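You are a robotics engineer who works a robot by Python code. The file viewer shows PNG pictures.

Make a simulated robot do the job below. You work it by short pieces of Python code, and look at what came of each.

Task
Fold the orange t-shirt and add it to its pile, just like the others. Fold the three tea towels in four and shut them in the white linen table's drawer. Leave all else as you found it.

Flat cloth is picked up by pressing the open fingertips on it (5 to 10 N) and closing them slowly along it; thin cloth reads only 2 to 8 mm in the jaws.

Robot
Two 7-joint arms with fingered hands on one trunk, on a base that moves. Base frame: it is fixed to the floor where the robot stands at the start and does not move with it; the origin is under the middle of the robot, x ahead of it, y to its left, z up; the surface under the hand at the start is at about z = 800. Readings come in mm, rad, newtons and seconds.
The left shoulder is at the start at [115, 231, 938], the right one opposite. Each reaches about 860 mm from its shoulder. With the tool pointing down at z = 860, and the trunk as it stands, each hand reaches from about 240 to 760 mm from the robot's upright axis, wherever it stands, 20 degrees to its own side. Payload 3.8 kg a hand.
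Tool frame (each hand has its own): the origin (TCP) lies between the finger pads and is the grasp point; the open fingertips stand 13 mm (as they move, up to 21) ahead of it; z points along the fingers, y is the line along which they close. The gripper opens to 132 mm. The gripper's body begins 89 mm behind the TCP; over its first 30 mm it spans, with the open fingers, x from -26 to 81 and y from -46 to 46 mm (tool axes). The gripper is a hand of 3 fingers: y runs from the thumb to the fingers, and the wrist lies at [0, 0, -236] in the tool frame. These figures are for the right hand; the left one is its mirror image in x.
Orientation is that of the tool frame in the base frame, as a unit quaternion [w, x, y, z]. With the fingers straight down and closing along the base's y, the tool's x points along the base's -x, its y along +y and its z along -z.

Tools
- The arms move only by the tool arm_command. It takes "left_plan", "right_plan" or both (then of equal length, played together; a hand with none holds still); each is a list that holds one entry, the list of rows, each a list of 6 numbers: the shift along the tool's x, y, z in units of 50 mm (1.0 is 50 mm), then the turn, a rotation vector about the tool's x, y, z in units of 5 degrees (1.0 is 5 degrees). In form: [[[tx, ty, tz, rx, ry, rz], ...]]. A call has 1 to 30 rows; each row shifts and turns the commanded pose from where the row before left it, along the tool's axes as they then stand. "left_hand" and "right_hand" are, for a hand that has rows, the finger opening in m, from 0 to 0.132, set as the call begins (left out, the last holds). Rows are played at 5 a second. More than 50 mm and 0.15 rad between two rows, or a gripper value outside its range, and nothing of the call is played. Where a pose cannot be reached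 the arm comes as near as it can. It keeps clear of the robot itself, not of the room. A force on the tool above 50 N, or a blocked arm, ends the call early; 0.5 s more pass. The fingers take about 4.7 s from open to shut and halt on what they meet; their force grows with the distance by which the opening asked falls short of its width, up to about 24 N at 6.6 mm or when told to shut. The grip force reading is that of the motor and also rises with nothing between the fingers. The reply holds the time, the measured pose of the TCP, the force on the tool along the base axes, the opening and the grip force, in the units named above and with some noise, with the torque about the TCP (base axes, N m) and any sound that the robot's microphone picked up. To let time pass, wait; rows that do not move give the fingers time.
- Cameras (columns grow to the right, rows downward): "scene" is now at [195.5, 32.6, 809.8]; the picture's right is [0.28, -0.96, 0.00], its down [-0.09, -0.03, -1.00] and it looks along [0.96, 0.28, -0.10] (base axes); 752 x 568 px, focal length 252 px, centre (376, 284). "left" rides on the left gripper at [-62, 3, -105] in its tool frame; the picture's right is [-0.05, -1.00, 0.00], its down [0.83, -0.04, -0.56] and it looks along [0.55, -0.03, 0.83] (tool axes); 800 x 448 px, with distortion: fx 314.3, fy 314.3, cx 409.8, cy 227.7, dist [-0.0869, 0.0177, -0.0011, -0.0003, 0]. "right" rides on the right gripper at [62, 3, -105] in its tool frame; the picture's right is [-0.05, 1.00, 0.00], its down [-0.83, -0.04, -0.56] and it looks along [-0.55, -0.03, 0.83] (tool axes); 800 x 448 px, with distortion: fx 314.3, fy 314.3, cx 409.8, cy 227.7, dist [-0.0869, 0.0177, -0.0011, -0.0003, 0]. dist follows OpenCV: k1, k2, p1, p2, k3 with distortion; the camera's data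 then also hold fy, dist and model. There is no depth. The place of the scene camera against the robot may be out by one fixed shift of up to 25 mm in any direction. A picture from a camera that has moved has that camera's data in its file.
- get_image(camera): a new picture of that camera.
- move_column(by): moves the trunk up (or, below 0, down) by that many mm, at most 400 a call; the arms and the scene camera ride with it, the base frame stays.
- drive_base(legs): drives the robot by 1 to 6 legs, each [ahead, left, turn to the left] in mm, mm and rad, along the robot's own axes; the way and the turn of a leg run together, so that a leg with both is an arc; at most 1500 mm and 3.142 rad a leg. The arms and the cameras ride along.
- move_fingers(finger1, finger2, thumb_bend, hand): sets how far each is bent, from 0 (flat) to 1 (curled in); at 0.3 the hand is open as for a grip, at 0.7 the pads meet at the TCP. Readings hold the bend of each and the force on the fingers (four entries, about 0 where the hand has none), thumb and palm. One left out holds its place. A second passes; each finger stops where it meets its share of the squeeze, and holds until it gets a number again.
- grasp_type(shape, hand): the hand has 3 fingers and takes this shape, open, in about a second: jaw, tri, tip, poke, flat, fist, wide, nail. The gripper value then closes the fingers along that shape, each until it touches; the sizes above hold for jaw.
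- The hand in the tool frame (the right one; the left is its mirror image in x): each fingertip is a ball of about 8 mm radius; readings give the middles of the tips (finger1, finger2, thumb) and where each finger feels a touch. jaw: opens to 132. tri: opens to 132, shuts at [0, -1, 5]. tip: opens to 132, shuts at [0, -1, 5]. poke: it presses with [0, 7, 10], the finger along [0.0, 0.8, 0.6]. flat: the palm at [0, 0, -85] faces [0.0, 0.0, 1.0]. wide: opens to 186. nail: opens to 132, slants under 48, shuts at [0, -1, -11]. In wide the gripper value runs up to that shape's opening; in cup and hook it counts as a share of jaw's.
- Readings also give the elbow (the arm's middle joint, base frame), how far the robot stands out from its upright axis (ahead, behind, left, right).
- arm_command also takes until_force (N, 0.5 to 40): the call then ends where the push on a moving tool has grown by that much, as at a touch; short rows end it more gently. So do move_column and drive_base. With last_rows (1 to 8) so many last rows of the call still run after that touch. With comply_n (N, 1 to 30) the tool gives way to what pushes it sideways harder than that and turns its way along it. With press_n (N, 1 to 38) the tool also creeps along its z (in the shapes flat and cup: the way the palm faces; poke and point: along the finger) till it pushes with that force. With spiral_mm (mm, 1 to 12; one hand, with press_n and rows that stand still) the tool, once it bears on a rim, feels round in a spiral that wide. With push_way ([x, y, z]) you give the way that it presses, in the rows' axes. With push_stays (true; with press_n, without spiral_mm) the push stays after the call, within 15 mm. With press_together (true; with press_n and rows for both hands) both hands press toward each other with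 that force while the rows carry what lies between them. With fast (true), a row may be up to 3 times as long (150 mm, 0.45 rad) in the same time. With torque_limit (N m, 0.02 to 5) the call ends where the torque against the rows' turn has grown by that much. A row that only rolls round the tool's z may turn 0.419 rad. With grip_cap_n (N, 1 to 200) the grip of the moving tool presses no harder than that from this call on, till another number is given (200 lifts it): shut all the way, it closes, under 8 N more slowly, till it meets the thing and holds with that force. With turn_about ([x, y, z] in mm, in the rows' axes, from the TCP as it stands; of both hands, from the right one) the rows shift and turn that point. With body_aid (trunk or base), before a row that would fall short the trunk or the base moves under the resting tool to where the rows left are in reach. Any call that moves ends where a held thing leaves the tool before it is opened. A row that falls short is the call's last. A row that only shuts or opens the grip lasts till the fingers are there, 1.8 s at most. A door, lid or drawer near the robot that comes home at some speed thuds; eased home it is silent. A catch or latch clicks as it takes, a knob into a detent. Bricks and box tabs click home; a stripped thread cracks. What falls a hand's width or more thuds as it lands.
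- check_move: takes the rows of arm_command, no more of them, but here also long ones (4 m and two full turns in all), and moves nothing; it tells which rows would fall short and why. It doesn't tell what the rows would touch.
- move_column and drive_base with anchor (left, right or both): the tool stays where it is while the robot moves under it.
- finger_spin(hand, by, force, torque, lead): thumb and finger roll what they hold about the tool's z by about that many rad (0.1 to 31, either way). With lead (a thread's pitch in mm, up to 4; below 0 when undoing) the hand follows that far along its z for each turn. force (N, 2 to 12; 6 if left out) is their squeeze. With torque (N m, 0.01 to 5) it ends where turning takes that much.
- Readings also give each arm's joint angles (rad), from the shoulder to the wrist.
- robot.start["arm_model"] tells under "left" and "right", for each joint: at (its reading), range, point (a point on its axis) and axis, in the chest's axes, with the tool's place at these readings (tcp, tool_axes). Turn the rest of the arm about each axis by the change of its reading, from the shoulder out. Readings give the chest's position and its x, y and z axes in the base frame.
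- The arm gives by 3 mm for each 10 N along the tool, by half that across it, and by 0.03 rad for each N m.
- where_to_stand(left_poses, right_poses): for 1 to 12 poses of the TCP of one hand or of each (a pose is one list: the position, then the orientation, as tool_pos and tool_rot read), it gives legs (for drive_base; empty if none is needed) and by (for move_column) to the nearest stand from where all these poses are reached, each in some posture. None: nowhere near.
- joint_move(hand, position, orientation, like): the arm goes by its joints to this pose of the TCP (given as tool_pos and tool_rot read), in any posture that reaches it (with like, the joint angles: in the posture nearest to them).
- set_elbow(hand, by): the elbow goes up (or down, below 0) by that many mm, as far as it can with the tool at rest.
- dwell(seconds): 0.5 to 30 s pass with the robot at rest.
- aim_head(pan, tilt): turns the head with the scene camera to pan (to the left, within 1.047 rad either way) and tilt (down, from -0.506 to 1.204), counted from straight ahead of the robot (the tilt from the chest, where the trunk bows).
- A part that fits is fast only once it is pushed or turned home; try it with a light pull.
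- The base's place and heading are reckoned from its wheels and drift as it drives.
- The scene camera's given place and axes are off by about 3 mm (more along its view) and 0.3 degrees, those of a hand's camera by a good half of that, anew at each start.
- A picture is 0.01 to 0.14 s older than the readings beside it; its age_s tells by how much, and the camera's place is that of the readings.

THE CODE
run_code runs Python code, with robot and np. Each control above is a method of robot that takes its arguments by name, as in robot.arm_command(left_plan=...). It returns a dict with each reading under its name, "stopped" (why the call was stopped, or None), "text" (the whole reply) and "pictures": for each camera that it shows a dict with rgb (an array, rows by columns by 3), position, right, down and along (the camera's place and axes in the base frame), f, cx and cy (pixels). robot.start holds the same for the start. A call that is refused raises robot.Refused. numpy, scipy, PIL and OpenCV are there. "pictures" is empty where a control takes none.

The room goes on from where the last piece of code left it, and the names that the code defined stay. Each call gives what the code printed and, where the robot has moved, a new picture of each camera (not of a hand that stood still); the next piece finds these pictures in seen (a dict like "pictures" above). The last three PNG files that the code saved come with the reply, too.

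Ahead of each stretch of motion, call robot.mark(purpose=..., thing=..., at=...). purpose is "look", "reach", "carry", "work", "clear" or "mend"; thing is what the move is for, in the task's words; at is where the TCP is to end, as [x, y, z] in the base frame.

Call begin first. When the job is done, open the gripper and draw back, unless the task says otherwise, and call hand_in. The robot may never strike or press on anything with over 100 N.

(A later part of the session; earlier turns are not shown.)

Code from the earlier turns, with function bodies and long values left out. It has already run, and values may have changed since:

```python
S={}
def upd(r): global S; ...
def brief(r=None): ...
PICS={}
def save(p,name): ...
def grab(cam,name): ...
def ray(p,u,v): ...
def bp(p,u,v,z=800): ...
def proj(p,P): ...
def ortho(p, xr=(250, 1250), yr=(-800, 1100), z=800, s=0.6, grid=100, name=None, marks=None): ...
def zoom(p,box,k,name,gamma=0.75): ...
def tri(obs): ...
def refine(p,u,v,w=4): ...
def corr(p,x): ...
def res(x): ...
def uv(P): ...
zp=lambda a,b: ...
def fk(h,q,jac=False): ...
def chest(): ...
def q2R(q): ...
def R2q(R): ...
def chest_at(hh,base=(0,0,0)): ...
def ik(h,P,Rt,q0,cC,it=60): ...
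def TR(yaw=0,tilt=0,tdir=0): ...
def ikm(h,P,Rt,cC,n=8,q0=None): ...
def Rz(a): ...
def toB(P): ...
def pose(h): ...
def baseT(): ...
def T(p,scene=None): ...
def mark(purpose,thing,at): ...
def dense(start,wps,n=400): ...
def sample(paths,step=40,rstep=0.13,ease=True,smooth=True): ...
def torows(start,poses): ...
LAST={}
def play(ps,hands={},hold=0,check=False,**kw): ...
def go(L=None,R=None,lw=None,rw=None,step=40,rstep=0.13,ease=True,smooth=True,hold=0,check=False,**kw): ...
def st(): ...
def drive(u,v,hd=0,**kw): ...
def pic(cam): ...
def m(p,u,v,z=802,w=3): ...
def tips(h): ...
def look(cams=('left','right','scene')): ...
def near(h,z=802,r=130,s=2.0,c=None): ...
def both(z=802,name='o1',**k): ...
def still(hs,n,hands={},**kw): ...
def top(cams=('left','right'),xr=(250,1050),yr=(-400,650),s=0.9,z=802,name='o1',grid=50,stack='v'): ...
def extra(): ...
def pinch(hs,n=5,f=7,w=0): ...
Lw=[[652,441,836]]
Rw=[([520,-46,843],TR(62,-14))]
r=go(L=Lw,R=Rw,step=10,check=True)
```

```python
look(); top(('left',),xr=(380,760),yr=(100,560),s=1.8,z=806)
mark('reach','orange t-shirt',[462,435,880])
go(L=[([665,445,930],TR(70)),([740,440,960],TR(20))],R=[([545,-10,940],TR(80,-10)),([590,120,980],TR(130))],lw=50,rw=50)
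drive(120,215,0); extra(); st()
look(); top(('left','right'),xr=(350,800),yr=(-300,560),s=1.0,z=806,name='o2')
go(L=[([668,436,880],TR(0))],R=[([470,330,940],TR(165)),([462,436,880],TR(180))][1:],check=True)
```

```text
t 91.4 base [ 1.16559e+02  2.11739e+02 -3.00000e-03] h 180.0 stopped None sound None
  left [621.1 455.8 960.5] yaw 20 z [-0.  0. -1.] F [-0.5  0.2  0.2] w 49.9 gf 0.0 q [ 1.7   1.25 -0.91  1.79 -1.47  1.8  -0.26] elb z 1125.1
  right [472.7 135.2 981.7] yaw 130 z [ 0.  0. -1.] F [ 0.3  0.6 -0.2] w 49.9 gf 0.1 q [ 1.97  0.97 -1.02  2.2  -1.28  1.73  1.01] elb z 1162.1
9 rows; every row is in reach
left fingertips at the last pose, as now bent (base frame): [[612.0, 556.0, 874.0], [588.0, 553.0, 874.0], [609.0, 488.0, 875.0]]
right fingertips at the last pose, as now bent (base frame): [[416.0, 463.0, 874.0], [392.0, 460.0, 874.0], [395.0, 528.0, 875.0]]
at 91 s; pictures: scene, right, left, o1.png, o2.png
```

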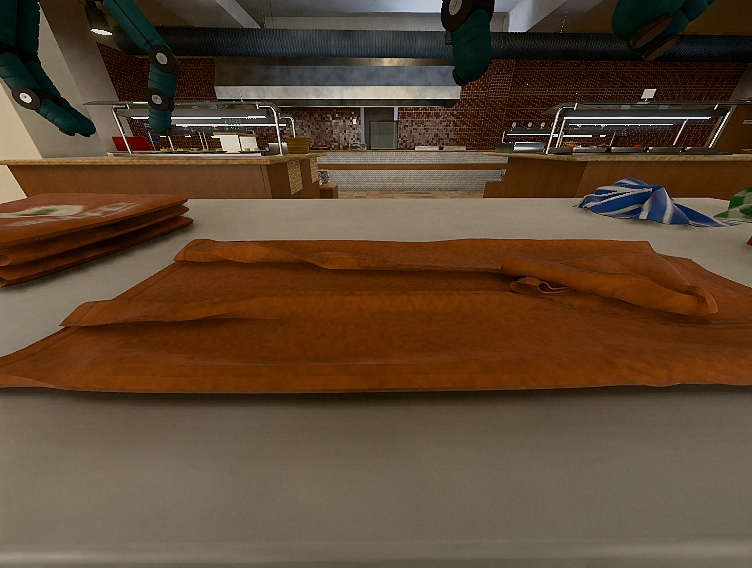

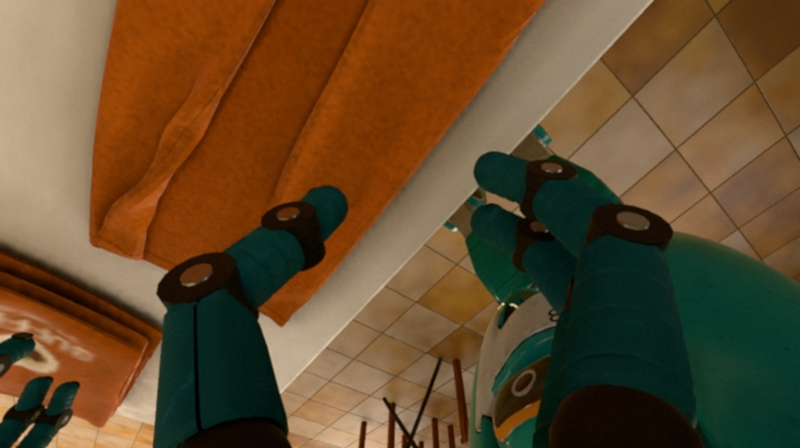

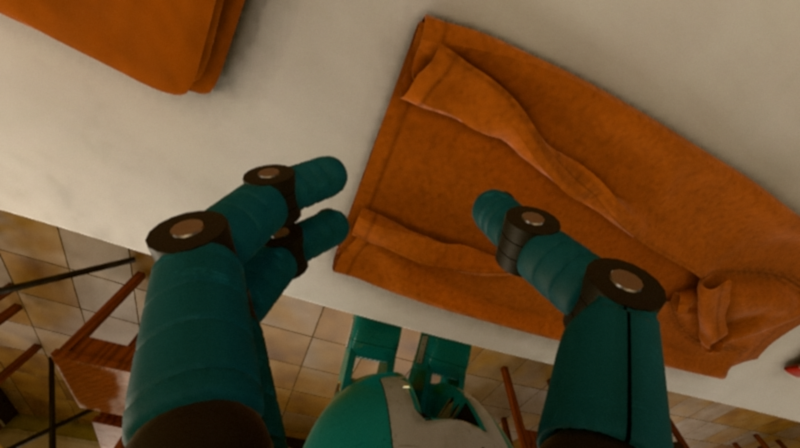

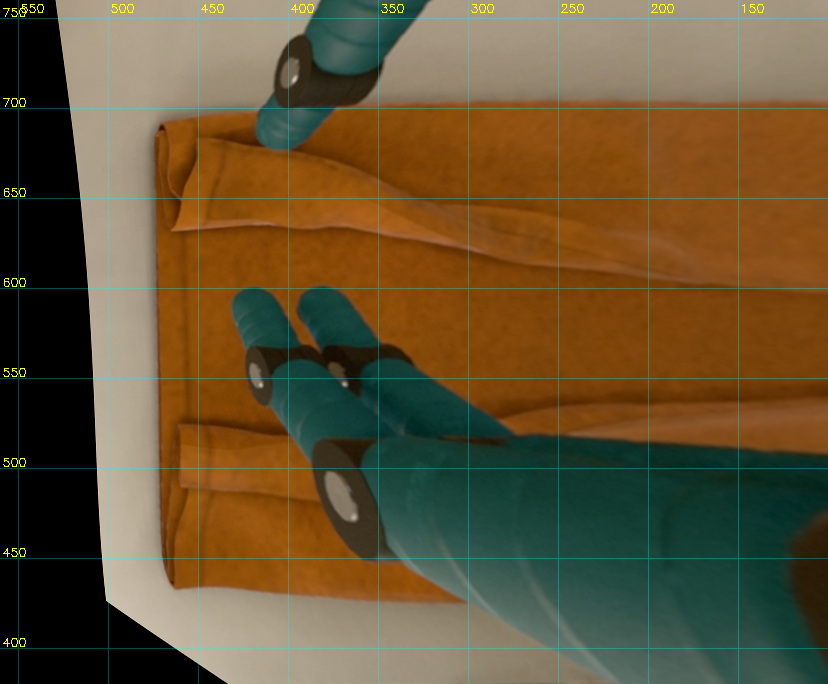

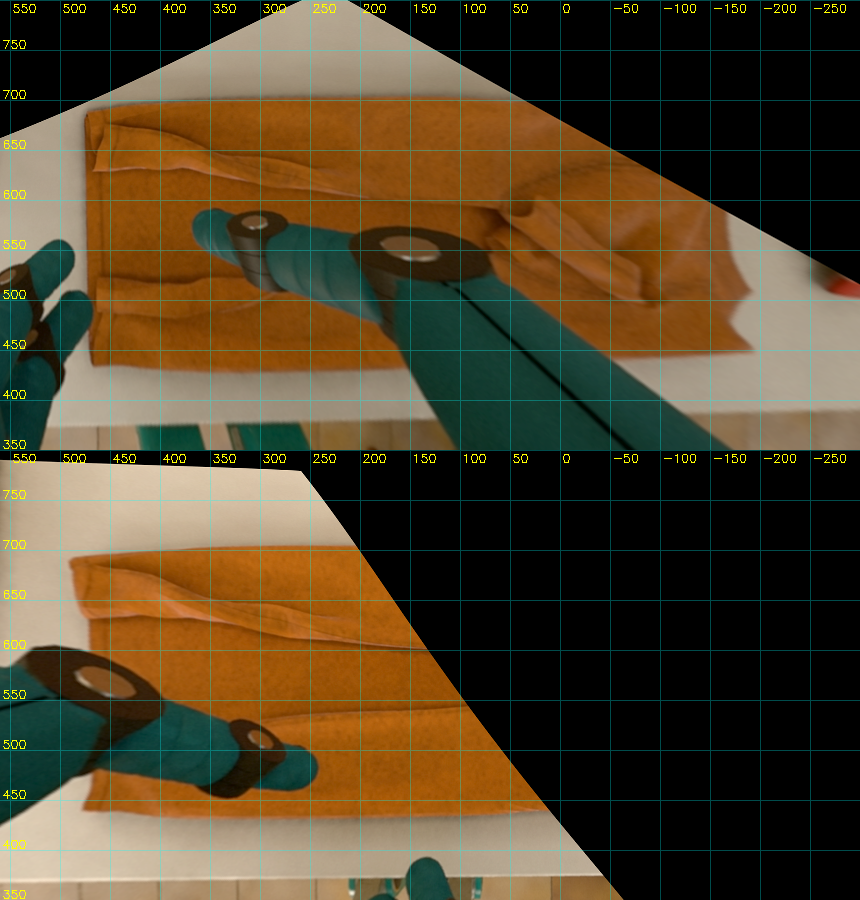

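```python
mark('reach','orange t-shirt',[462,432,818])
go(L=[([660,440,920],TR(5)),([668,434,870],TR(0)),([668,434,832],TR(0))],R=[([466,370,935],TR(170)),([462,430,870],TR(180)),([462,431,832],TR(180))],step=[40,35,20]); st(); look(); both(z=808)
```

```text
t 94.2 base [ 1.16063e+02  2.11806e+02 -3.00000e-03] h 180.0 stopped None sound None
  left [668.5 433.8 831.1] yaw -0 z [-0.  0. -1.] F [-0.2  0.2  0. ] w 49.9 gf 0.0 q [ 1.55  1.06 -1.03  1.61 -1.69  1.61 -0.7 ] elb z 1061.1
  right [462.4 431.2 831.4] yaw 180 z [ 0. -0. -1.] F [-0.  -0.1 -0.1] w 50.2 gf 0.1 q [ 2.01  0.01 -1.34  1.33 -1.64  1.53  0.17] elb z 1083.0
at 94 s; pictures: scene, right, left, o1.png
```

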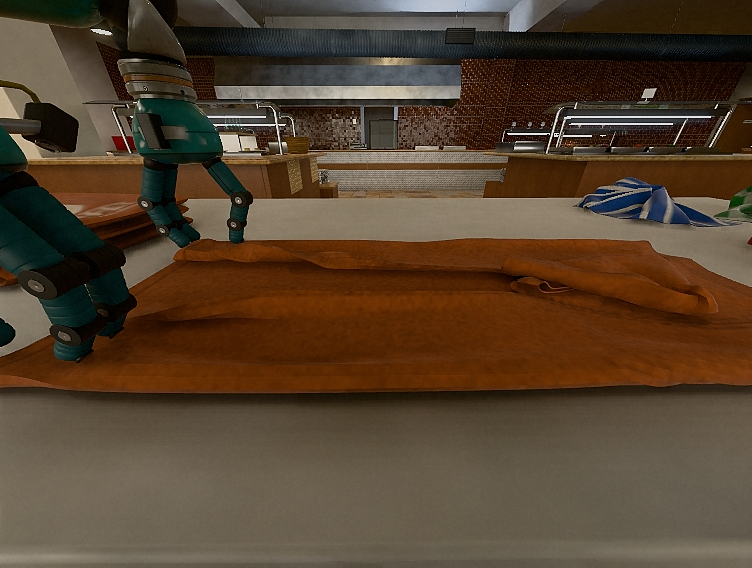

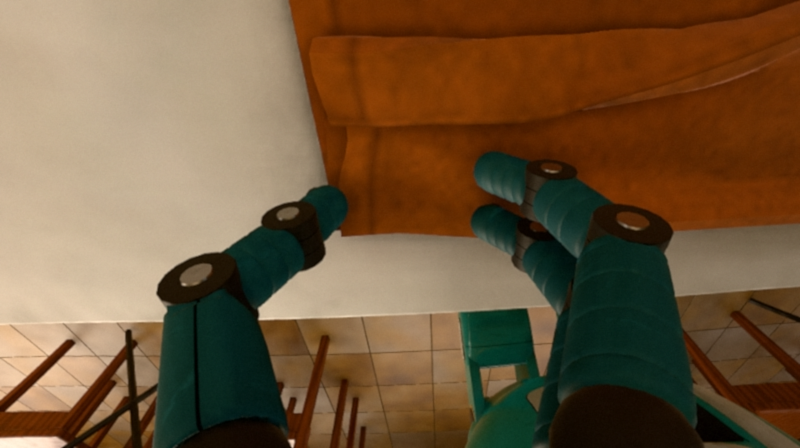

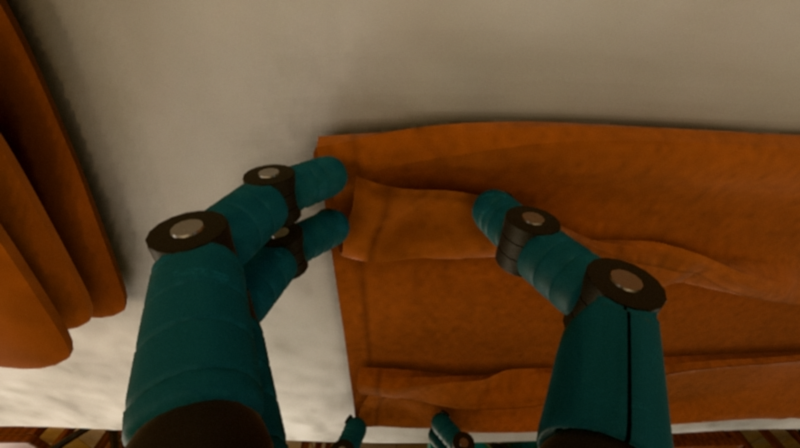

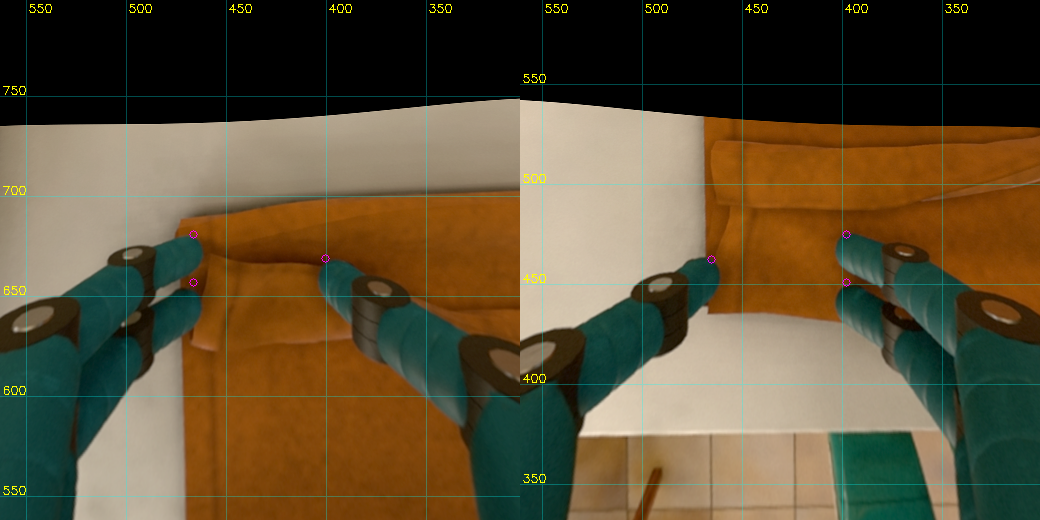

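```python
go(L=[[668,432,823]],R=[[462,426,822]],step=10)
pinch(('left','right'),n=6,f=7)
for h in('left','right'): print(S[h+'_fingertips'])
```

```text
t 96.5 base [ 1.16063e+02  2.11806e+02 -3.00000e-03] h 180.0 stopped None sound None
  left [668.  432.  816.4] yaw -0 z [-0.  0. -1.] F [-0.1  0.4  4.8] w 49.9 gf 0.1 q [ 1.53  1.05 -1.04  1.6  -1.71  1.58 -0.7 ] elb z 1054.1
  right [461.3 425.8 817.7] yaw 180 z [ 0. -0. -1.] F [ 0.7 -0.3  7.3] w 50.5 gf 0.1 q [ 1.98  0.02 -1.36  1.35 -1.66  1.51  0.18] elb z 1075.9
t 100.7 base [ 1.16063e+02  2.11806e+02 -3.00000e-03] h 180.0 stopped None sound None
  left [668.4 431.5 816. ] yaw -0 z [ 0. -0. -1.] F [-0.8  1.2  7.2] w 4.9 gf 24.1 q [ 1.53  1.05 -1.04  1.6  -1.71  1.58 -0.7 ] elb z 1054.0
  right [461.5 425.7 817.6] yaw 180 z [ 0. -0. -1.] F [ 0.7 -0.6  6.6] w 8.1 gf 23.7 q [ 1.98  0.02 -1.36  1.35 -1.66  1.51  0.18] elb z 1075.9
[[-12.3, 0.8, 4.6], [11.1, 4.3, 3.7], [-0.6, -16.9, 2.5]]
[[11.3, 13.1, 4.1], [-12.6, 13.3, 4.0], [-0.5, -8.1, 2.8]]
at 101 s; pictures: scene, right, left
```

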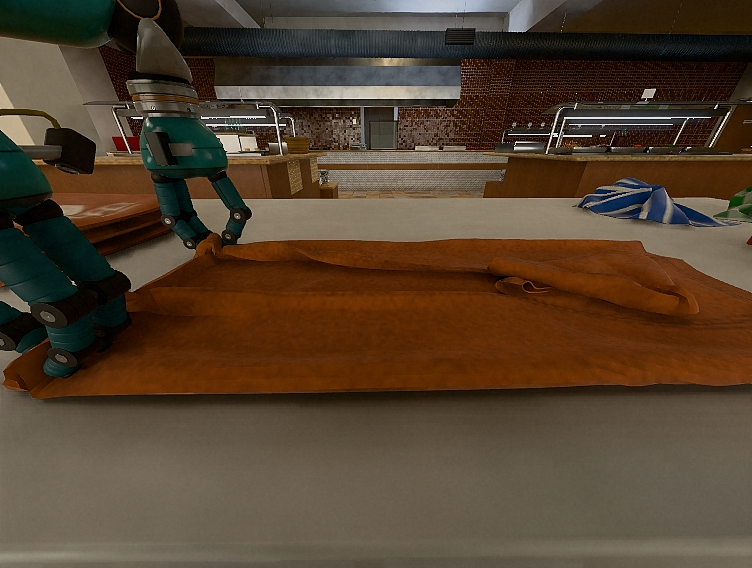

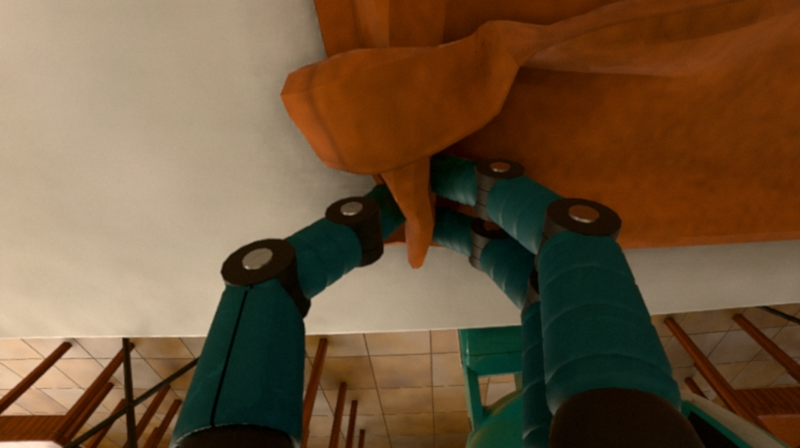

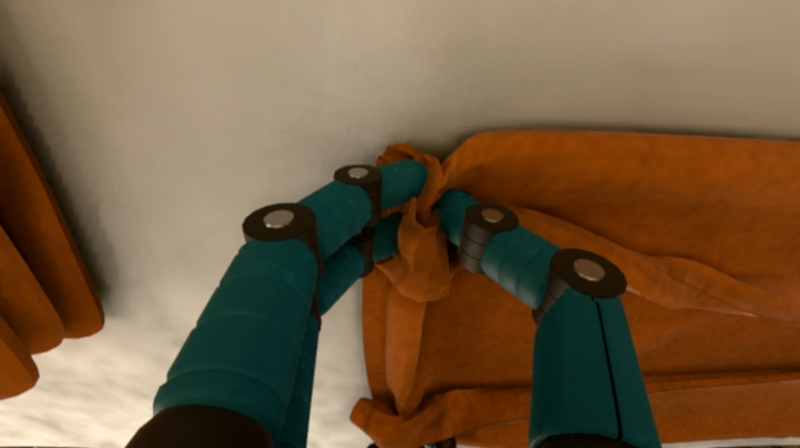

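```python
mark('work','orange t-shirt',[462,-113,850])
go(L=[[668,425,850],[668,385,920],[670,320,980],[670,275,1000]],R=[[462,420,850],[462,382,920],[462,320,980],[462,275,1000]],step=30); st(); extra()
look(); PICS['mid_s']=LAST['scene']
```

```text
t 103.3 base [ 1.16063e+02  2.11806e+02 -3.00000e-03] h 180.0 stopped None sound None
  left [670.2 274.6 996.2] yaw 0 z [ 0. -0. -1.] F [-0.2  0.2 -0.3] w 4.6 gf 24.1 q [ 2.07  0.77 -1.19  1.38 -1.43  1.76 -0.48] elb z 1171.0
  right [463.1 275.4 995.9] yaw 180 z [-0.  0. -1.] F [ 0.1  0.1 -0.8] w 7.8 gf 23.8 q [ 2.15  0.55 -1.11  1.88 -1.31  1.72  0.27] elb z 1179.9
at 104 s; pictures: scene, right, left
```

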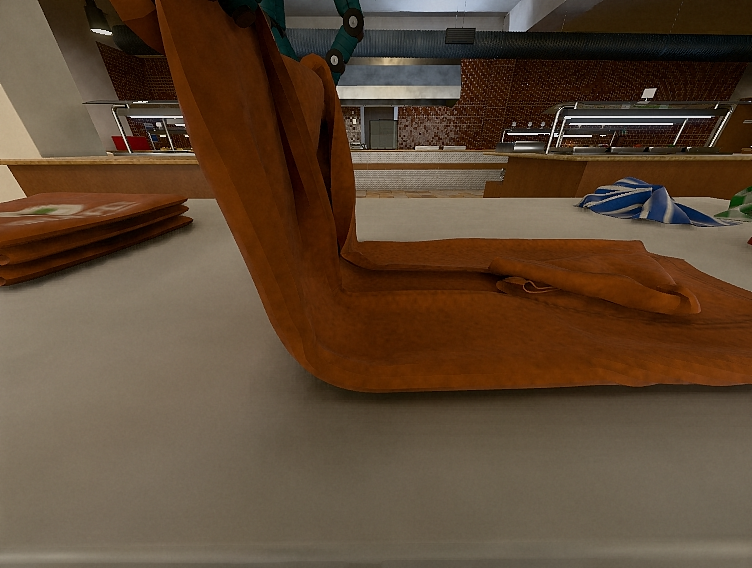

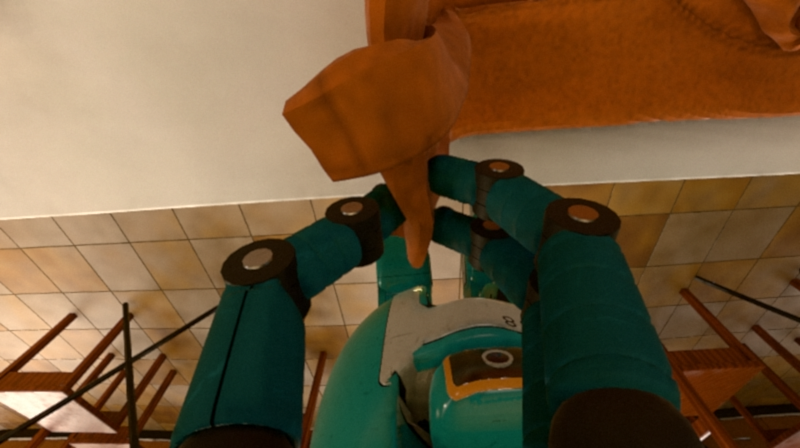

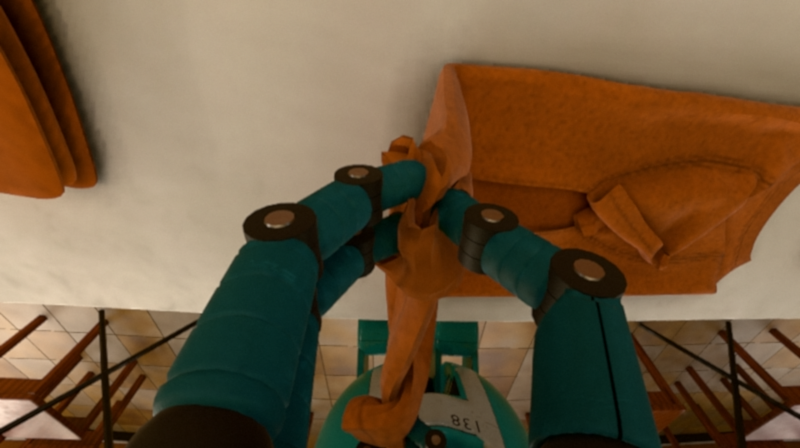

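```python
b=baseT(); drive(b[0]+4,b[1]-240,0); extra(); st()
go(L=[[672,-30,965],[674,-80,915],[675,-95,885]],R=[[465,-30,965],[467,-80,915],[468,-95,885]],step=28); st(); extra()
look(); top(('left','right'),xr=(350,800),yr=(-350,300),s=1.2,z=806)
```

```text
t 106.8 base [ 1.21136e+02 -2.94720e+01  1.00000e-03] h 180.0 stopped None sound None
  left [673.5  31.2 996.5] yaw 0 z [ 0. -0. -1.] F [-0.4  0.2 -0.4] w 4.6 gf 23.6 q [ 2.07  0.78 -1.19  1.38 -1.43  1.76 -0.48] elb z 1171.1
  right [466.2  31.3 996.2] yaw 180 z [-0.  0. -1.] F [ 0.2  0.5 -0.7] w 7.8 gf 24.2 q [ 2.15  0.55 -1.11  1.87 -1.31  1.72  0.27] elb z 1181.0
t 108.9 base [ 1.21208e+02 -2.96830e+01  1.00000e-03] h 180.0 stopped None sound None
  left [674.5 -95.4 884.6] yaw 0 z [ 0. -0. -1.] F [-0.8  0.4  0. ] w 4.6 gf 24.0 q [ 2.01  0.39 -1.29  1.1  -1.56  1.58 -0.43] elb z 1115.9
  right [467.8 -95.6 884.8] yaw 180 z [ 0.  0. -1.] F [ 0.2  0.2 -0.5] w 7.8 gf 24.4 q [ 1.82  0.9  -1.18  2.27 -1.53  1.61  0.2 ] elb z 1106.9
at 109 s; pictures: scene, right, left, o1.png
```

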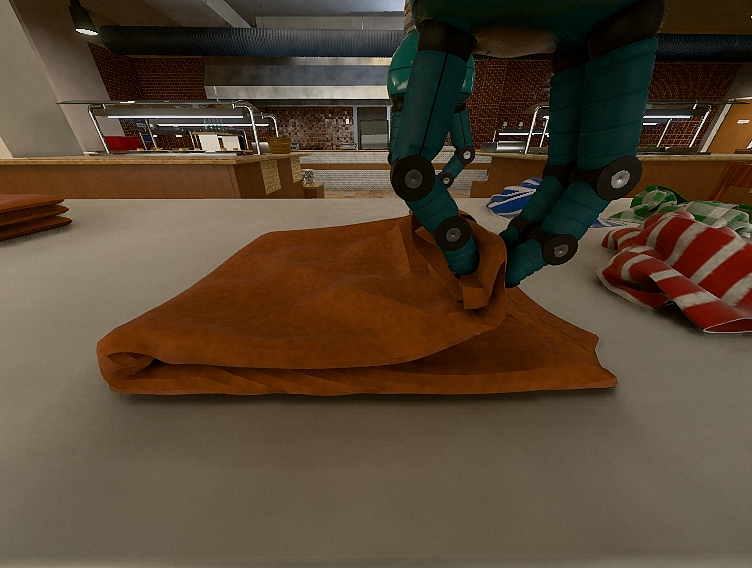

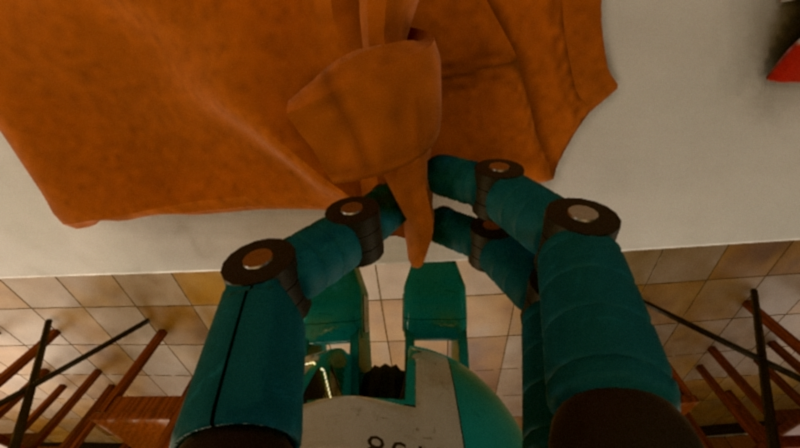

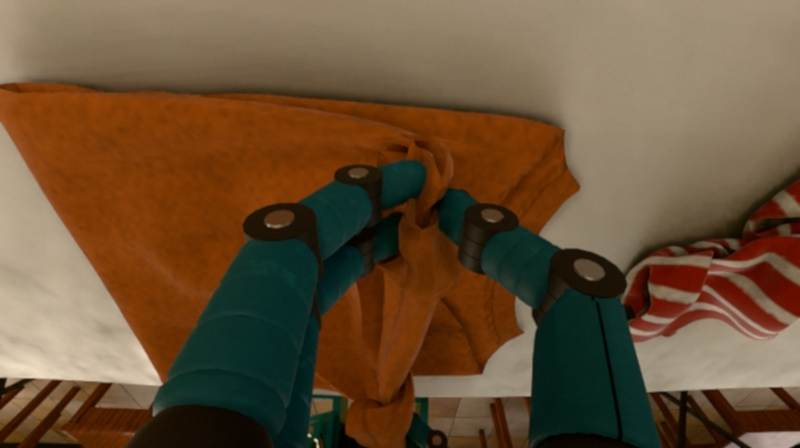

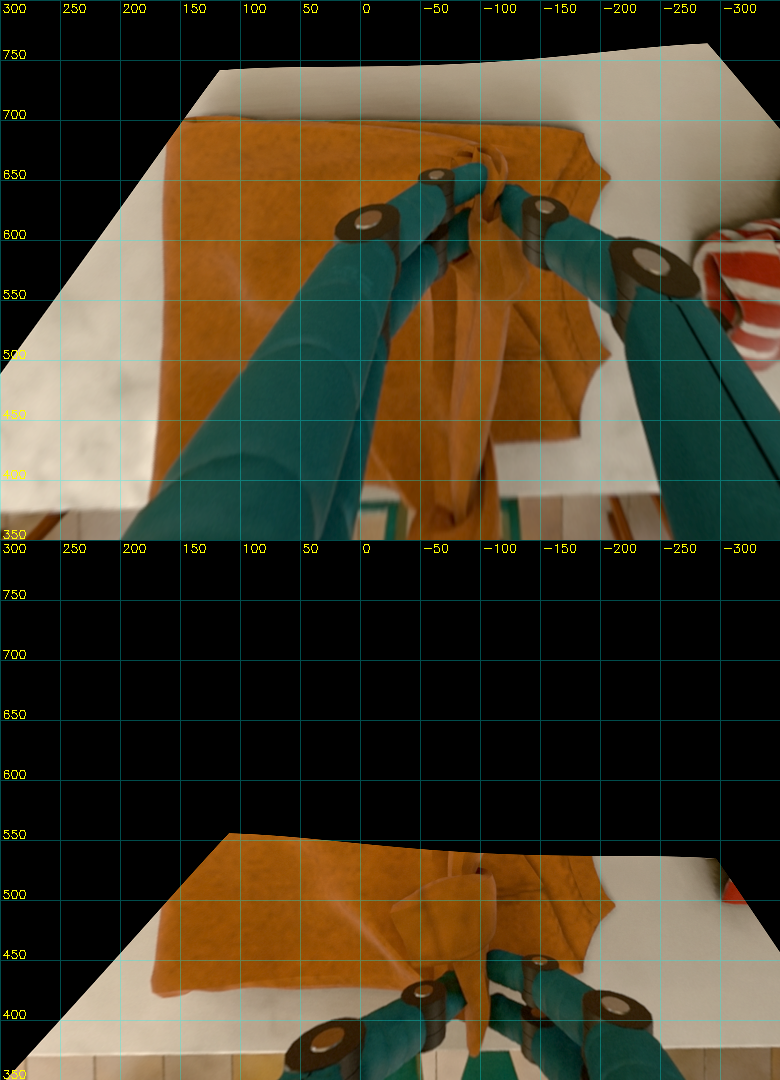

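```python
mark('work','orange t-shirt',[468,-124,848])
go(L=[[674,-112,866],[673,-124,848]],R=[[468,-112,866],[468,-124,848]],step=14)
mark('clear','orange t-shirt',[468,-130,900])
go(L=[[673,-126,850],[673,-135,862],[673,-135,900]],R=[[468,-126,850],[468,-135,862],[468,-135,900]],lw=60,rw=60,step=[0.7,3,15]); st(); extra()
look(); top(('left','right'),xr=(350,800),yr=(-350,300),s=1.2,z=812)
```

```text
t 114.6 base [ 1.21208e+02 -2.96830e+01  1.00000e-03] h 180.0 stopped None sound None
  left [ 673.6 -135.1  900.4] yaw 0 z [ 0.01 -0.   -1.  ] F [-0.5  0.2 -0.2] w 60.3 gf 0.1 q [ 2.07  0.27 -1.28  0.94 -1.54  1.61 -0.46] elb z 1124.1
  right [ 468.2 -135.6  899.9] yaw 180 z [ 0.  0. -1.] F [-0.1  0.3 -0.7] w 60.6 gf 0.2 q [ 1.82  1.05 -1.14  2.34 -1.47  1.61  0.13] elb z 1121.9
at 115 s; pictures: scene, right, left, o1.png
```

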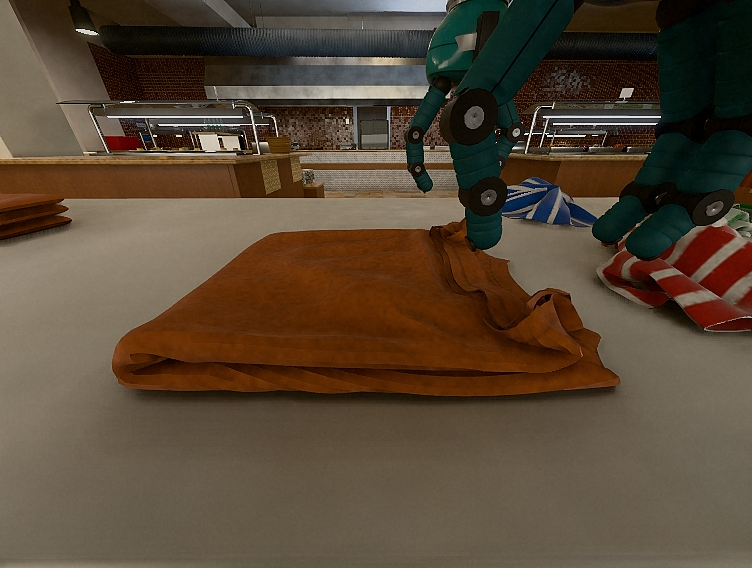

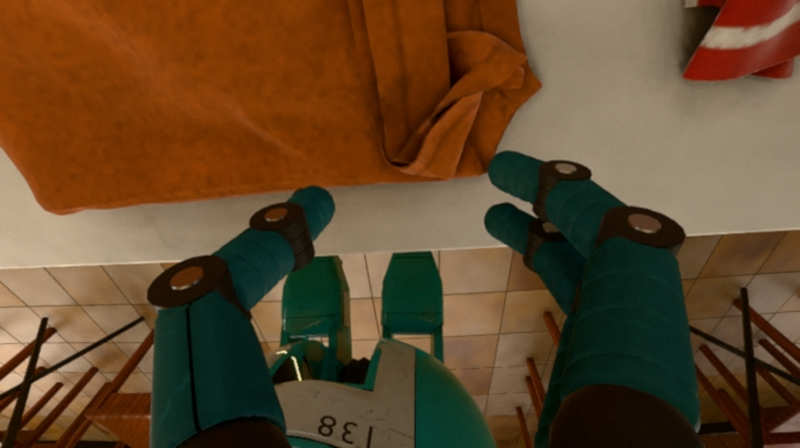

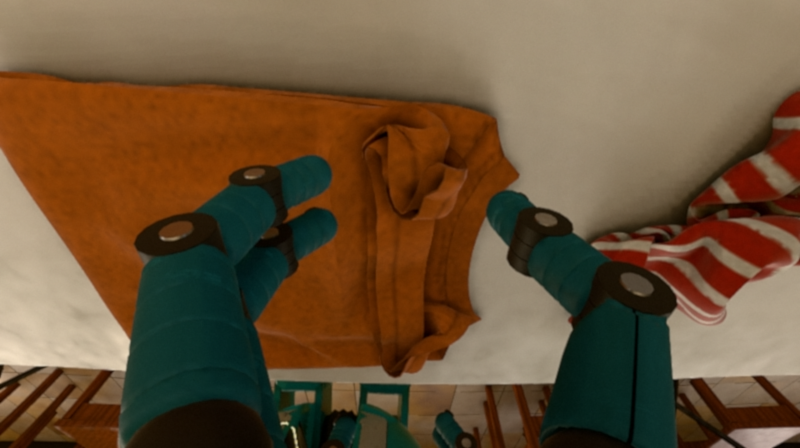

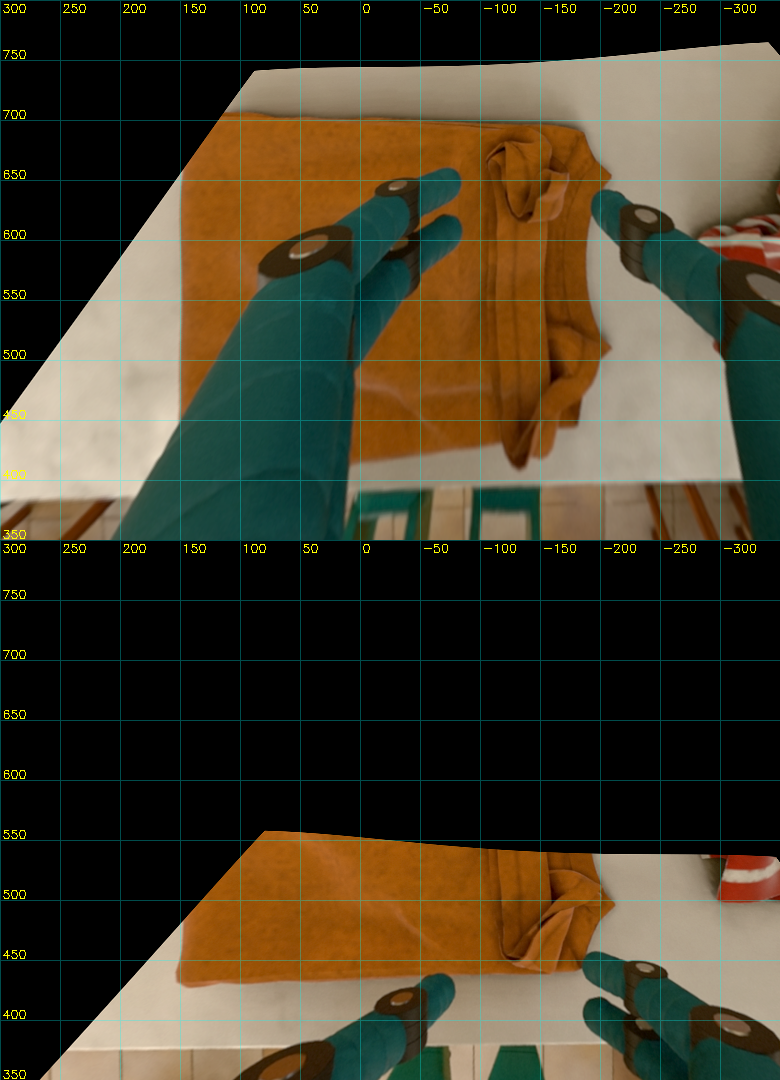

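```python
RL=TR(0,10,-90); RR=TR(180,10,-90)
mark('reach','orange t-shirt',[483,122,850])
go(L=[([665,-60,925],TR(0,3,-90)),([655,90,915],RL),([654,126,868],RL)],R=[([475,-60,925],TR(180,3,-90)),([483,90,915],RR),([483,126,868],RR)],lw=34,rw=34,step=[35,40,25]); st(); look(); both(z=815)
zoom(LAST['scene'],(60,180,360,420),3,'z1');
```

```text
t 117.3 base [ 1.21208e+02 -2.96830e+01  1.00000e-03] h 180.0 stopped None sound None
  left [653.1 126.6 867.9] yaw 0 z [-0.   -0.18 -0.98] F [-0.2  0.3  0. ] w 33.9 gf 0.2 q [ 1.68  1.1  -1.13  1.7  -1.49  1.45 -0.6 ] elb z 1096.3
  right [482.4 126.6 867.9] yaw 180 z [-0.01 -0.17 -0.98] F [ 0.4  0.6 -0.5] w 34.5 gf 0.0 q [ 2.09  0.11 -1.35  1.38 -1.5   1.69  0.14] elb z 1116.1
at 117 s; pictures: scene, right, left, o1.png, z1.png
```

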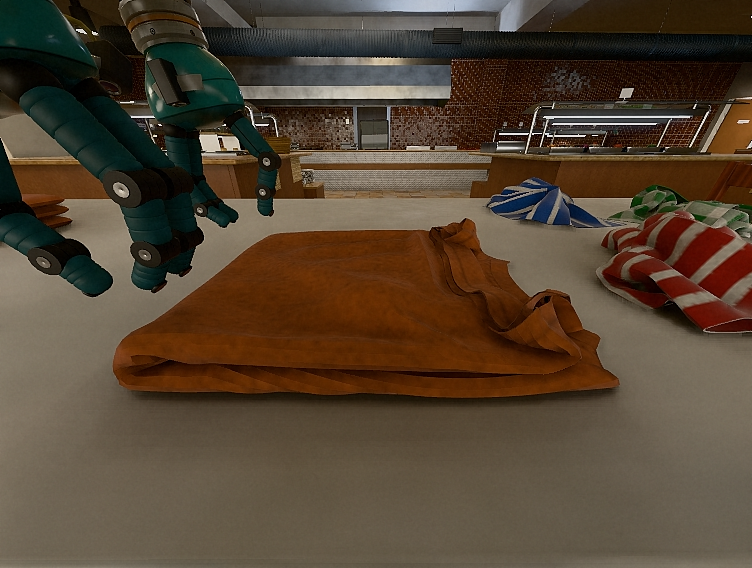

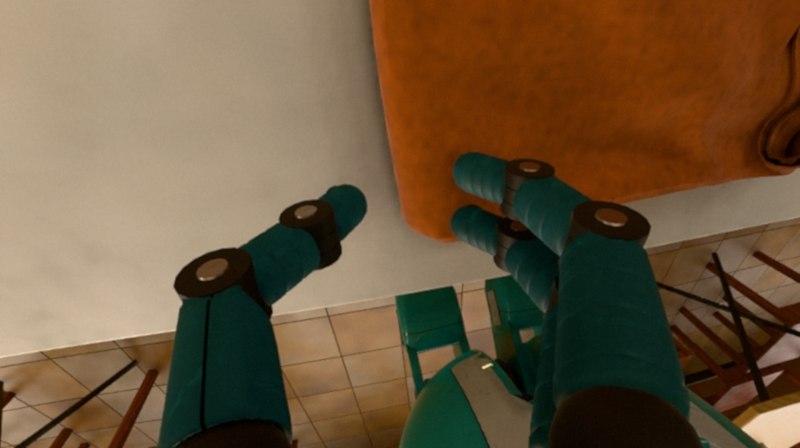

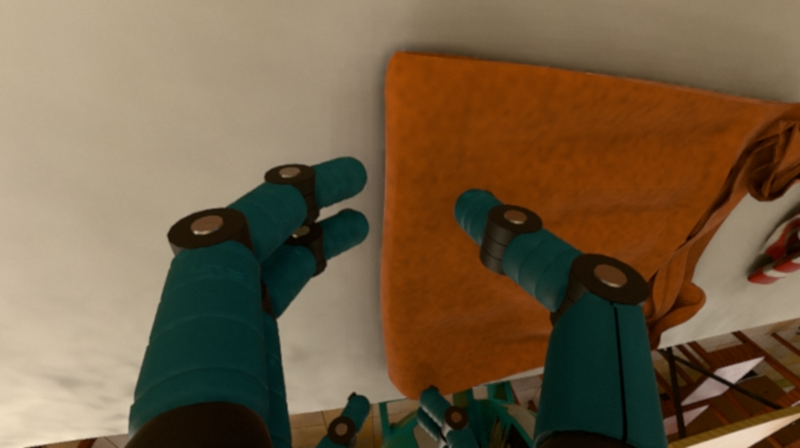

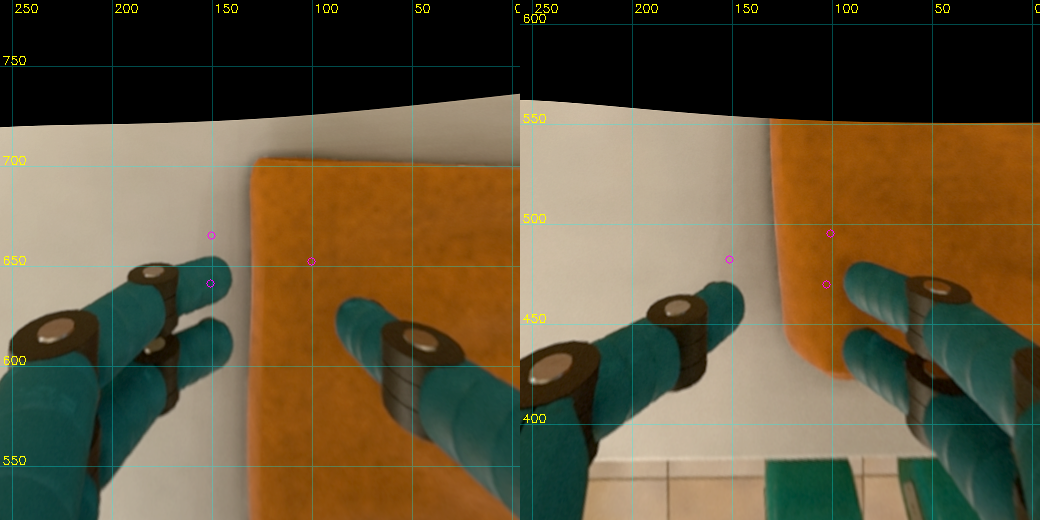

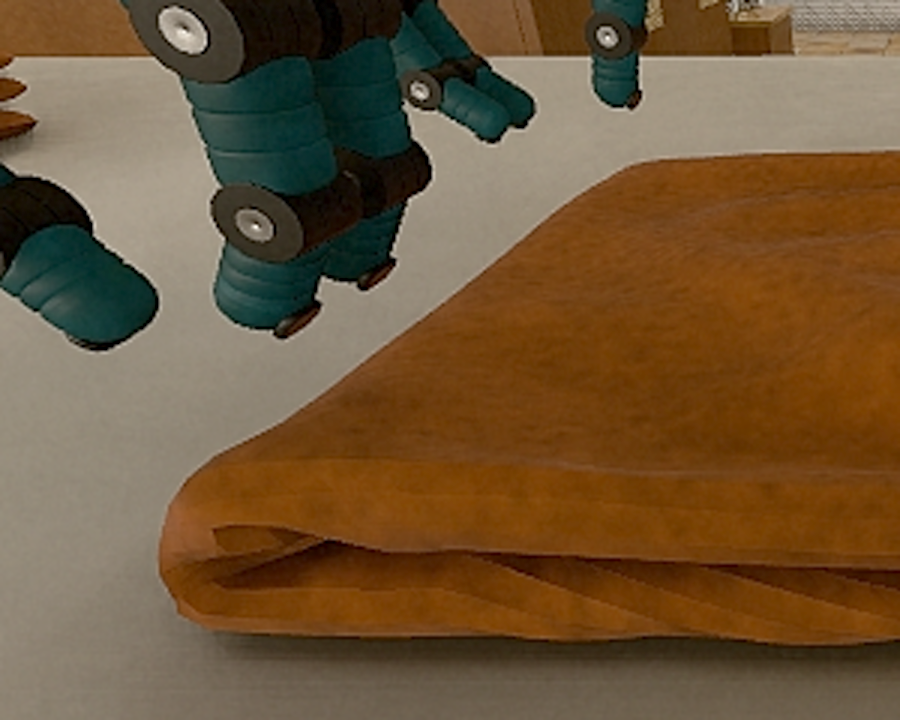

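```python
mark('reach','orange t-shirt',[483,114,819])
go(L=[[654,119,845],[654,118,823]],R=[[485,117,845],[485,116,823]],step=[20,12])
pinch(('left','right'),n=4,f=7)
for h in('left','right'): print(S[h+'_fingertips'])
look(); zoom(LAST['scene'],(60,220,300,420),4,'z1');
```

```text
t 120.0 base [ 1.21208e+02 -2.96830e+01  1.00000e-03] h 180.0 stopped None sound None
  left [653.8 116.8 815.7] yaw 0 z [-0.   -0.18 -0.98] F [-0.3  0.7  2.8] w 33.9 gf 0.0 q [ 1.61  1.04 -1.17  1.67 -1.57  1.37 -0.6 ] elb z 1069.0
  right [485.6 115.2 818.9] yaw 180 z [-0.01 -0.17 -0.99] F [0.5 0.2 5.5] w 34.8 gf 0.0 q [ 2.01  0.12 -1.42  1.4  -1.57  1.62  0.14] elb z 1089.0
t 122.8 base [ 1.21208e+02 -2.96830e+01  1.00000e-03] h 180.0 stopped None sound None
  left [654.1 115.6 813.6] yaw 0 z [-0.   -0.18 -0.98] F [-0.6  1.7  6.2] w 6.7 gf 24.0 q [ 1.61  1.04 -1.17  1.67 -1.57  1.36 -0.6 ] elb z 1067.0
  right [485.5 114.  818.7] yaw 180 z [-0.01 -0.18 -0.98] F [ 0.5 -0.7  6.8] w 8.1 gf 23.9 q [ 2.01  0.12 -1.42  1.4  -1.57  1.62  0.14] elb z 1089.0
[[-11.2, 3.0, 3.8], [11.8, 1.7, 5.1], [0.4, -19.6, 3.9]]
[[12.3, 14.9, 5.8], [-11.8, 15.5, 5.6], [-0.3, -6.6, 3.0]]
at 123 s; pictures: scene, right, left, z1.png
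```

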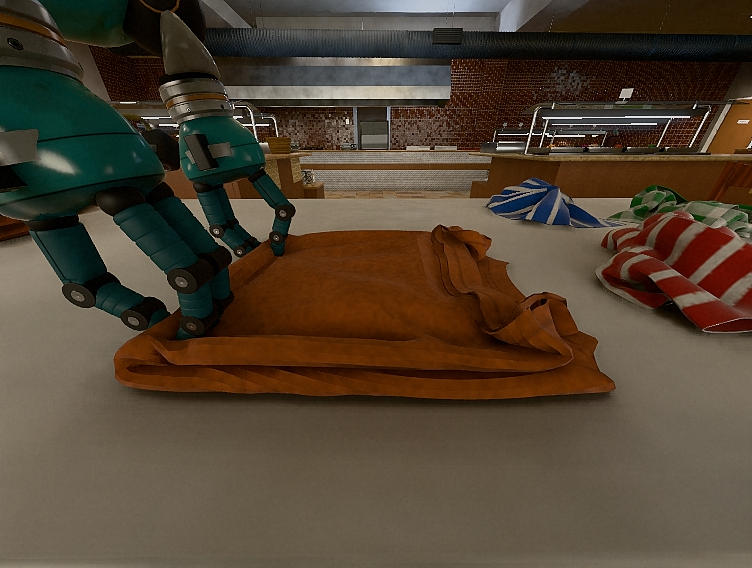

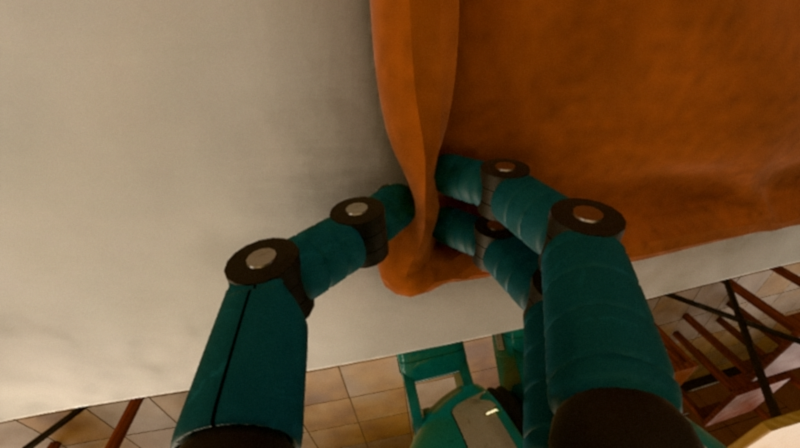

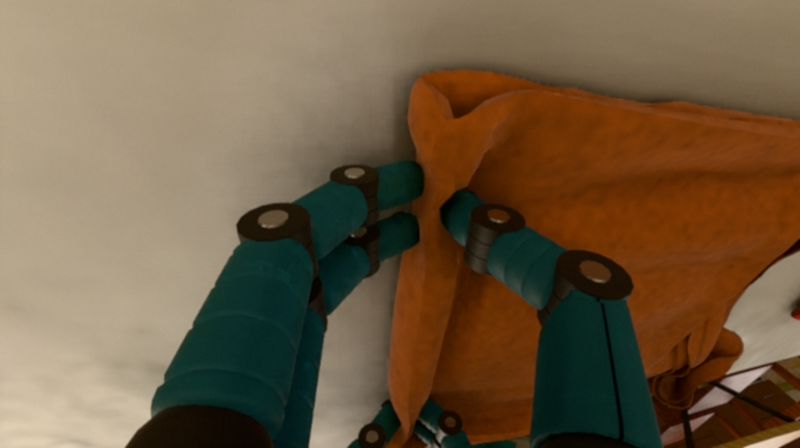

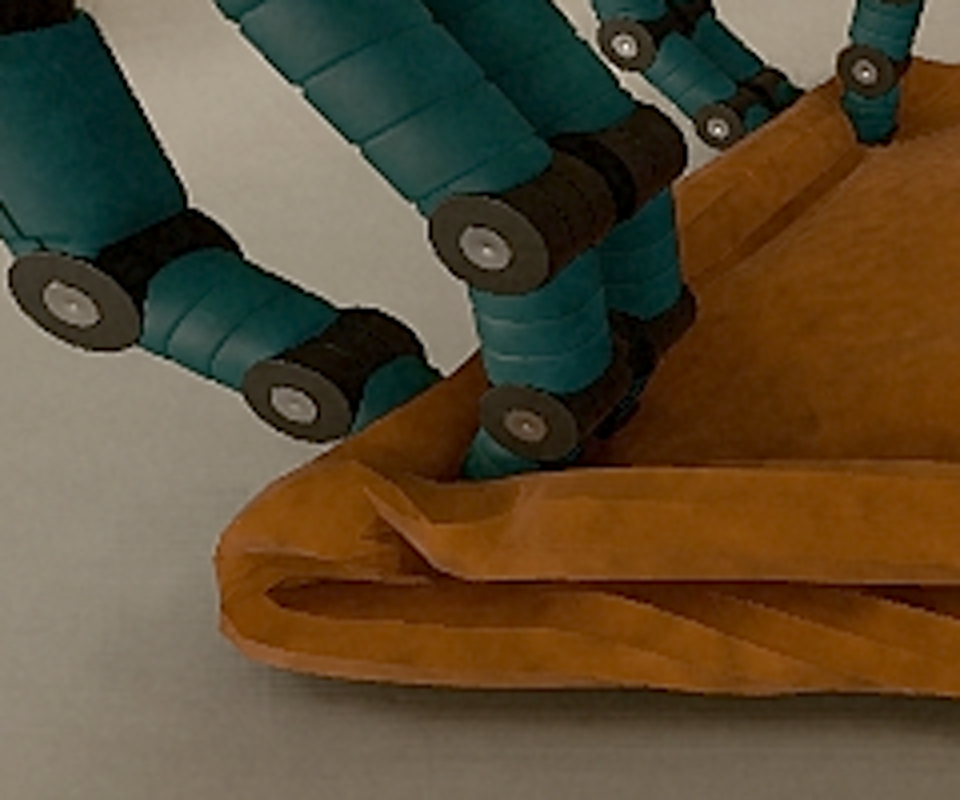

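```python
def TV(yaw,t): return TR(yaw,t,90)
Lw=[([654,112,860],TV(0,-8)),([654,95,960],TV(0,0)),([654,90,1100],TV(0,15)),([656,130,1245],TV(0,30))]
Rw=[([485,111,862],TV(180,-8)),([485,95,960],TV(180,0)),([485,90,1100],TV(180,15)),([487,130,1245],TV(180,30))]
r=go(L=Lw,R=Rw,step=28,check=True)
if 'every row' in r['text']:
    mark('carry','orange t-shirt',[487,130,1245])
    go(L=Lw,R=Rw,step=28); st(); extra()
    upd(robot.aim_head(pan=0.45,tilt=0.0))
```

```text
17 rows; left hand would fall short: row 17 (row 17: the arm would meet the other arm; short by 6.0 mm and 0.017 rad; another posture of the arm reaches the last pose; with body_aid the robot looks for a place from which the rows are in reach)
right hand would fall short: row 16, 17 (row 16: the arm would meet the other arm; short by 4.0 mm and 0.0 rad; another posture of the arm reaches the last pose; with body_aid the robot looks for a place from which the rows are in reach)
left fingertips at the last pose, as now bent (base frame): [[645.0, 219.0, 1239.0], [621.0, 217.0, 1239.0], [636.0, 200.0, 1229.0]]
right fingertips at the last pose, as now bent (base frame): [[477.0, 186.0, 1230.0], [453.0, 183.0, 1230.0], [463.0, 201.0, 1242.0]]
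at 123 s; pictures: scene
```

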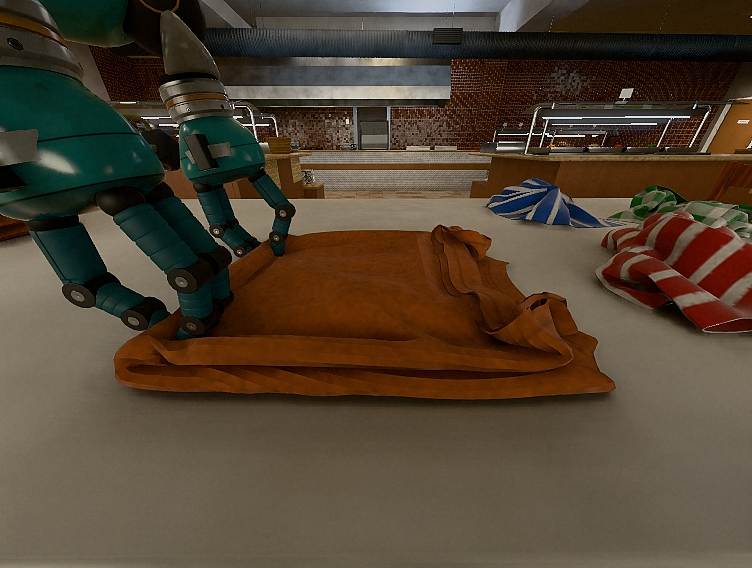

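```python
def chk(Lw,Rw,step=60,rstep=0.3,short=True):
    paths={h:w for h,w in(('left',Lw),('right',Rw)) if w is not None}
    D={h:dense(pose(h),w) for h,w in paths.items()}
    ps={h:[(P,R.as_matrix()) for P,R in zip(d[0][1:],d[1][1:])] for h,d in D.items()}
    r=robot.check_move(**{h+'_plan':[torows(pose(h),p)] for h,p in ps.items()})
    t='\n'.join(l[:260] for l in r['text'].split('\n') if 'fingertips' not in l); print(t); return 'every row' in t
b=baseT()
for tl,tr in((15,35),(20,45),(25,50)):
    print('--',tl,tr)
    Lw=[([654,112,860],TV(0,-8)),([654,95,960],TV(0,0)),([654,100,1100],TV(0,tl/2)),([660,150,1245],TV(0,tl))]+[([b[0]+555,b[1]+y,z],TV(0,tl)) for y,z in((280,1245),(280,1190),(190,1090),(100,985),(10,880))]
    Rw=[([485,111,862],TV(180,-8)),([485,95,960],TV(180,3)),([485,100,1100],TV(180,tr/2)),([491,150,1245],TV(180,tr))]+[([b[0]+386,b[1]+y,z],TV(180,tr)) for y,z in((280,1245),(280,1190),(190,1090),(100,985),(10,880))]
    chk(Lw,Rw)
```

```text
-- 15 35
every row is in reach
-- 20 45
every row is in reach
-- 25 50
every row is in reach
at 123 s; pictures: scene
```

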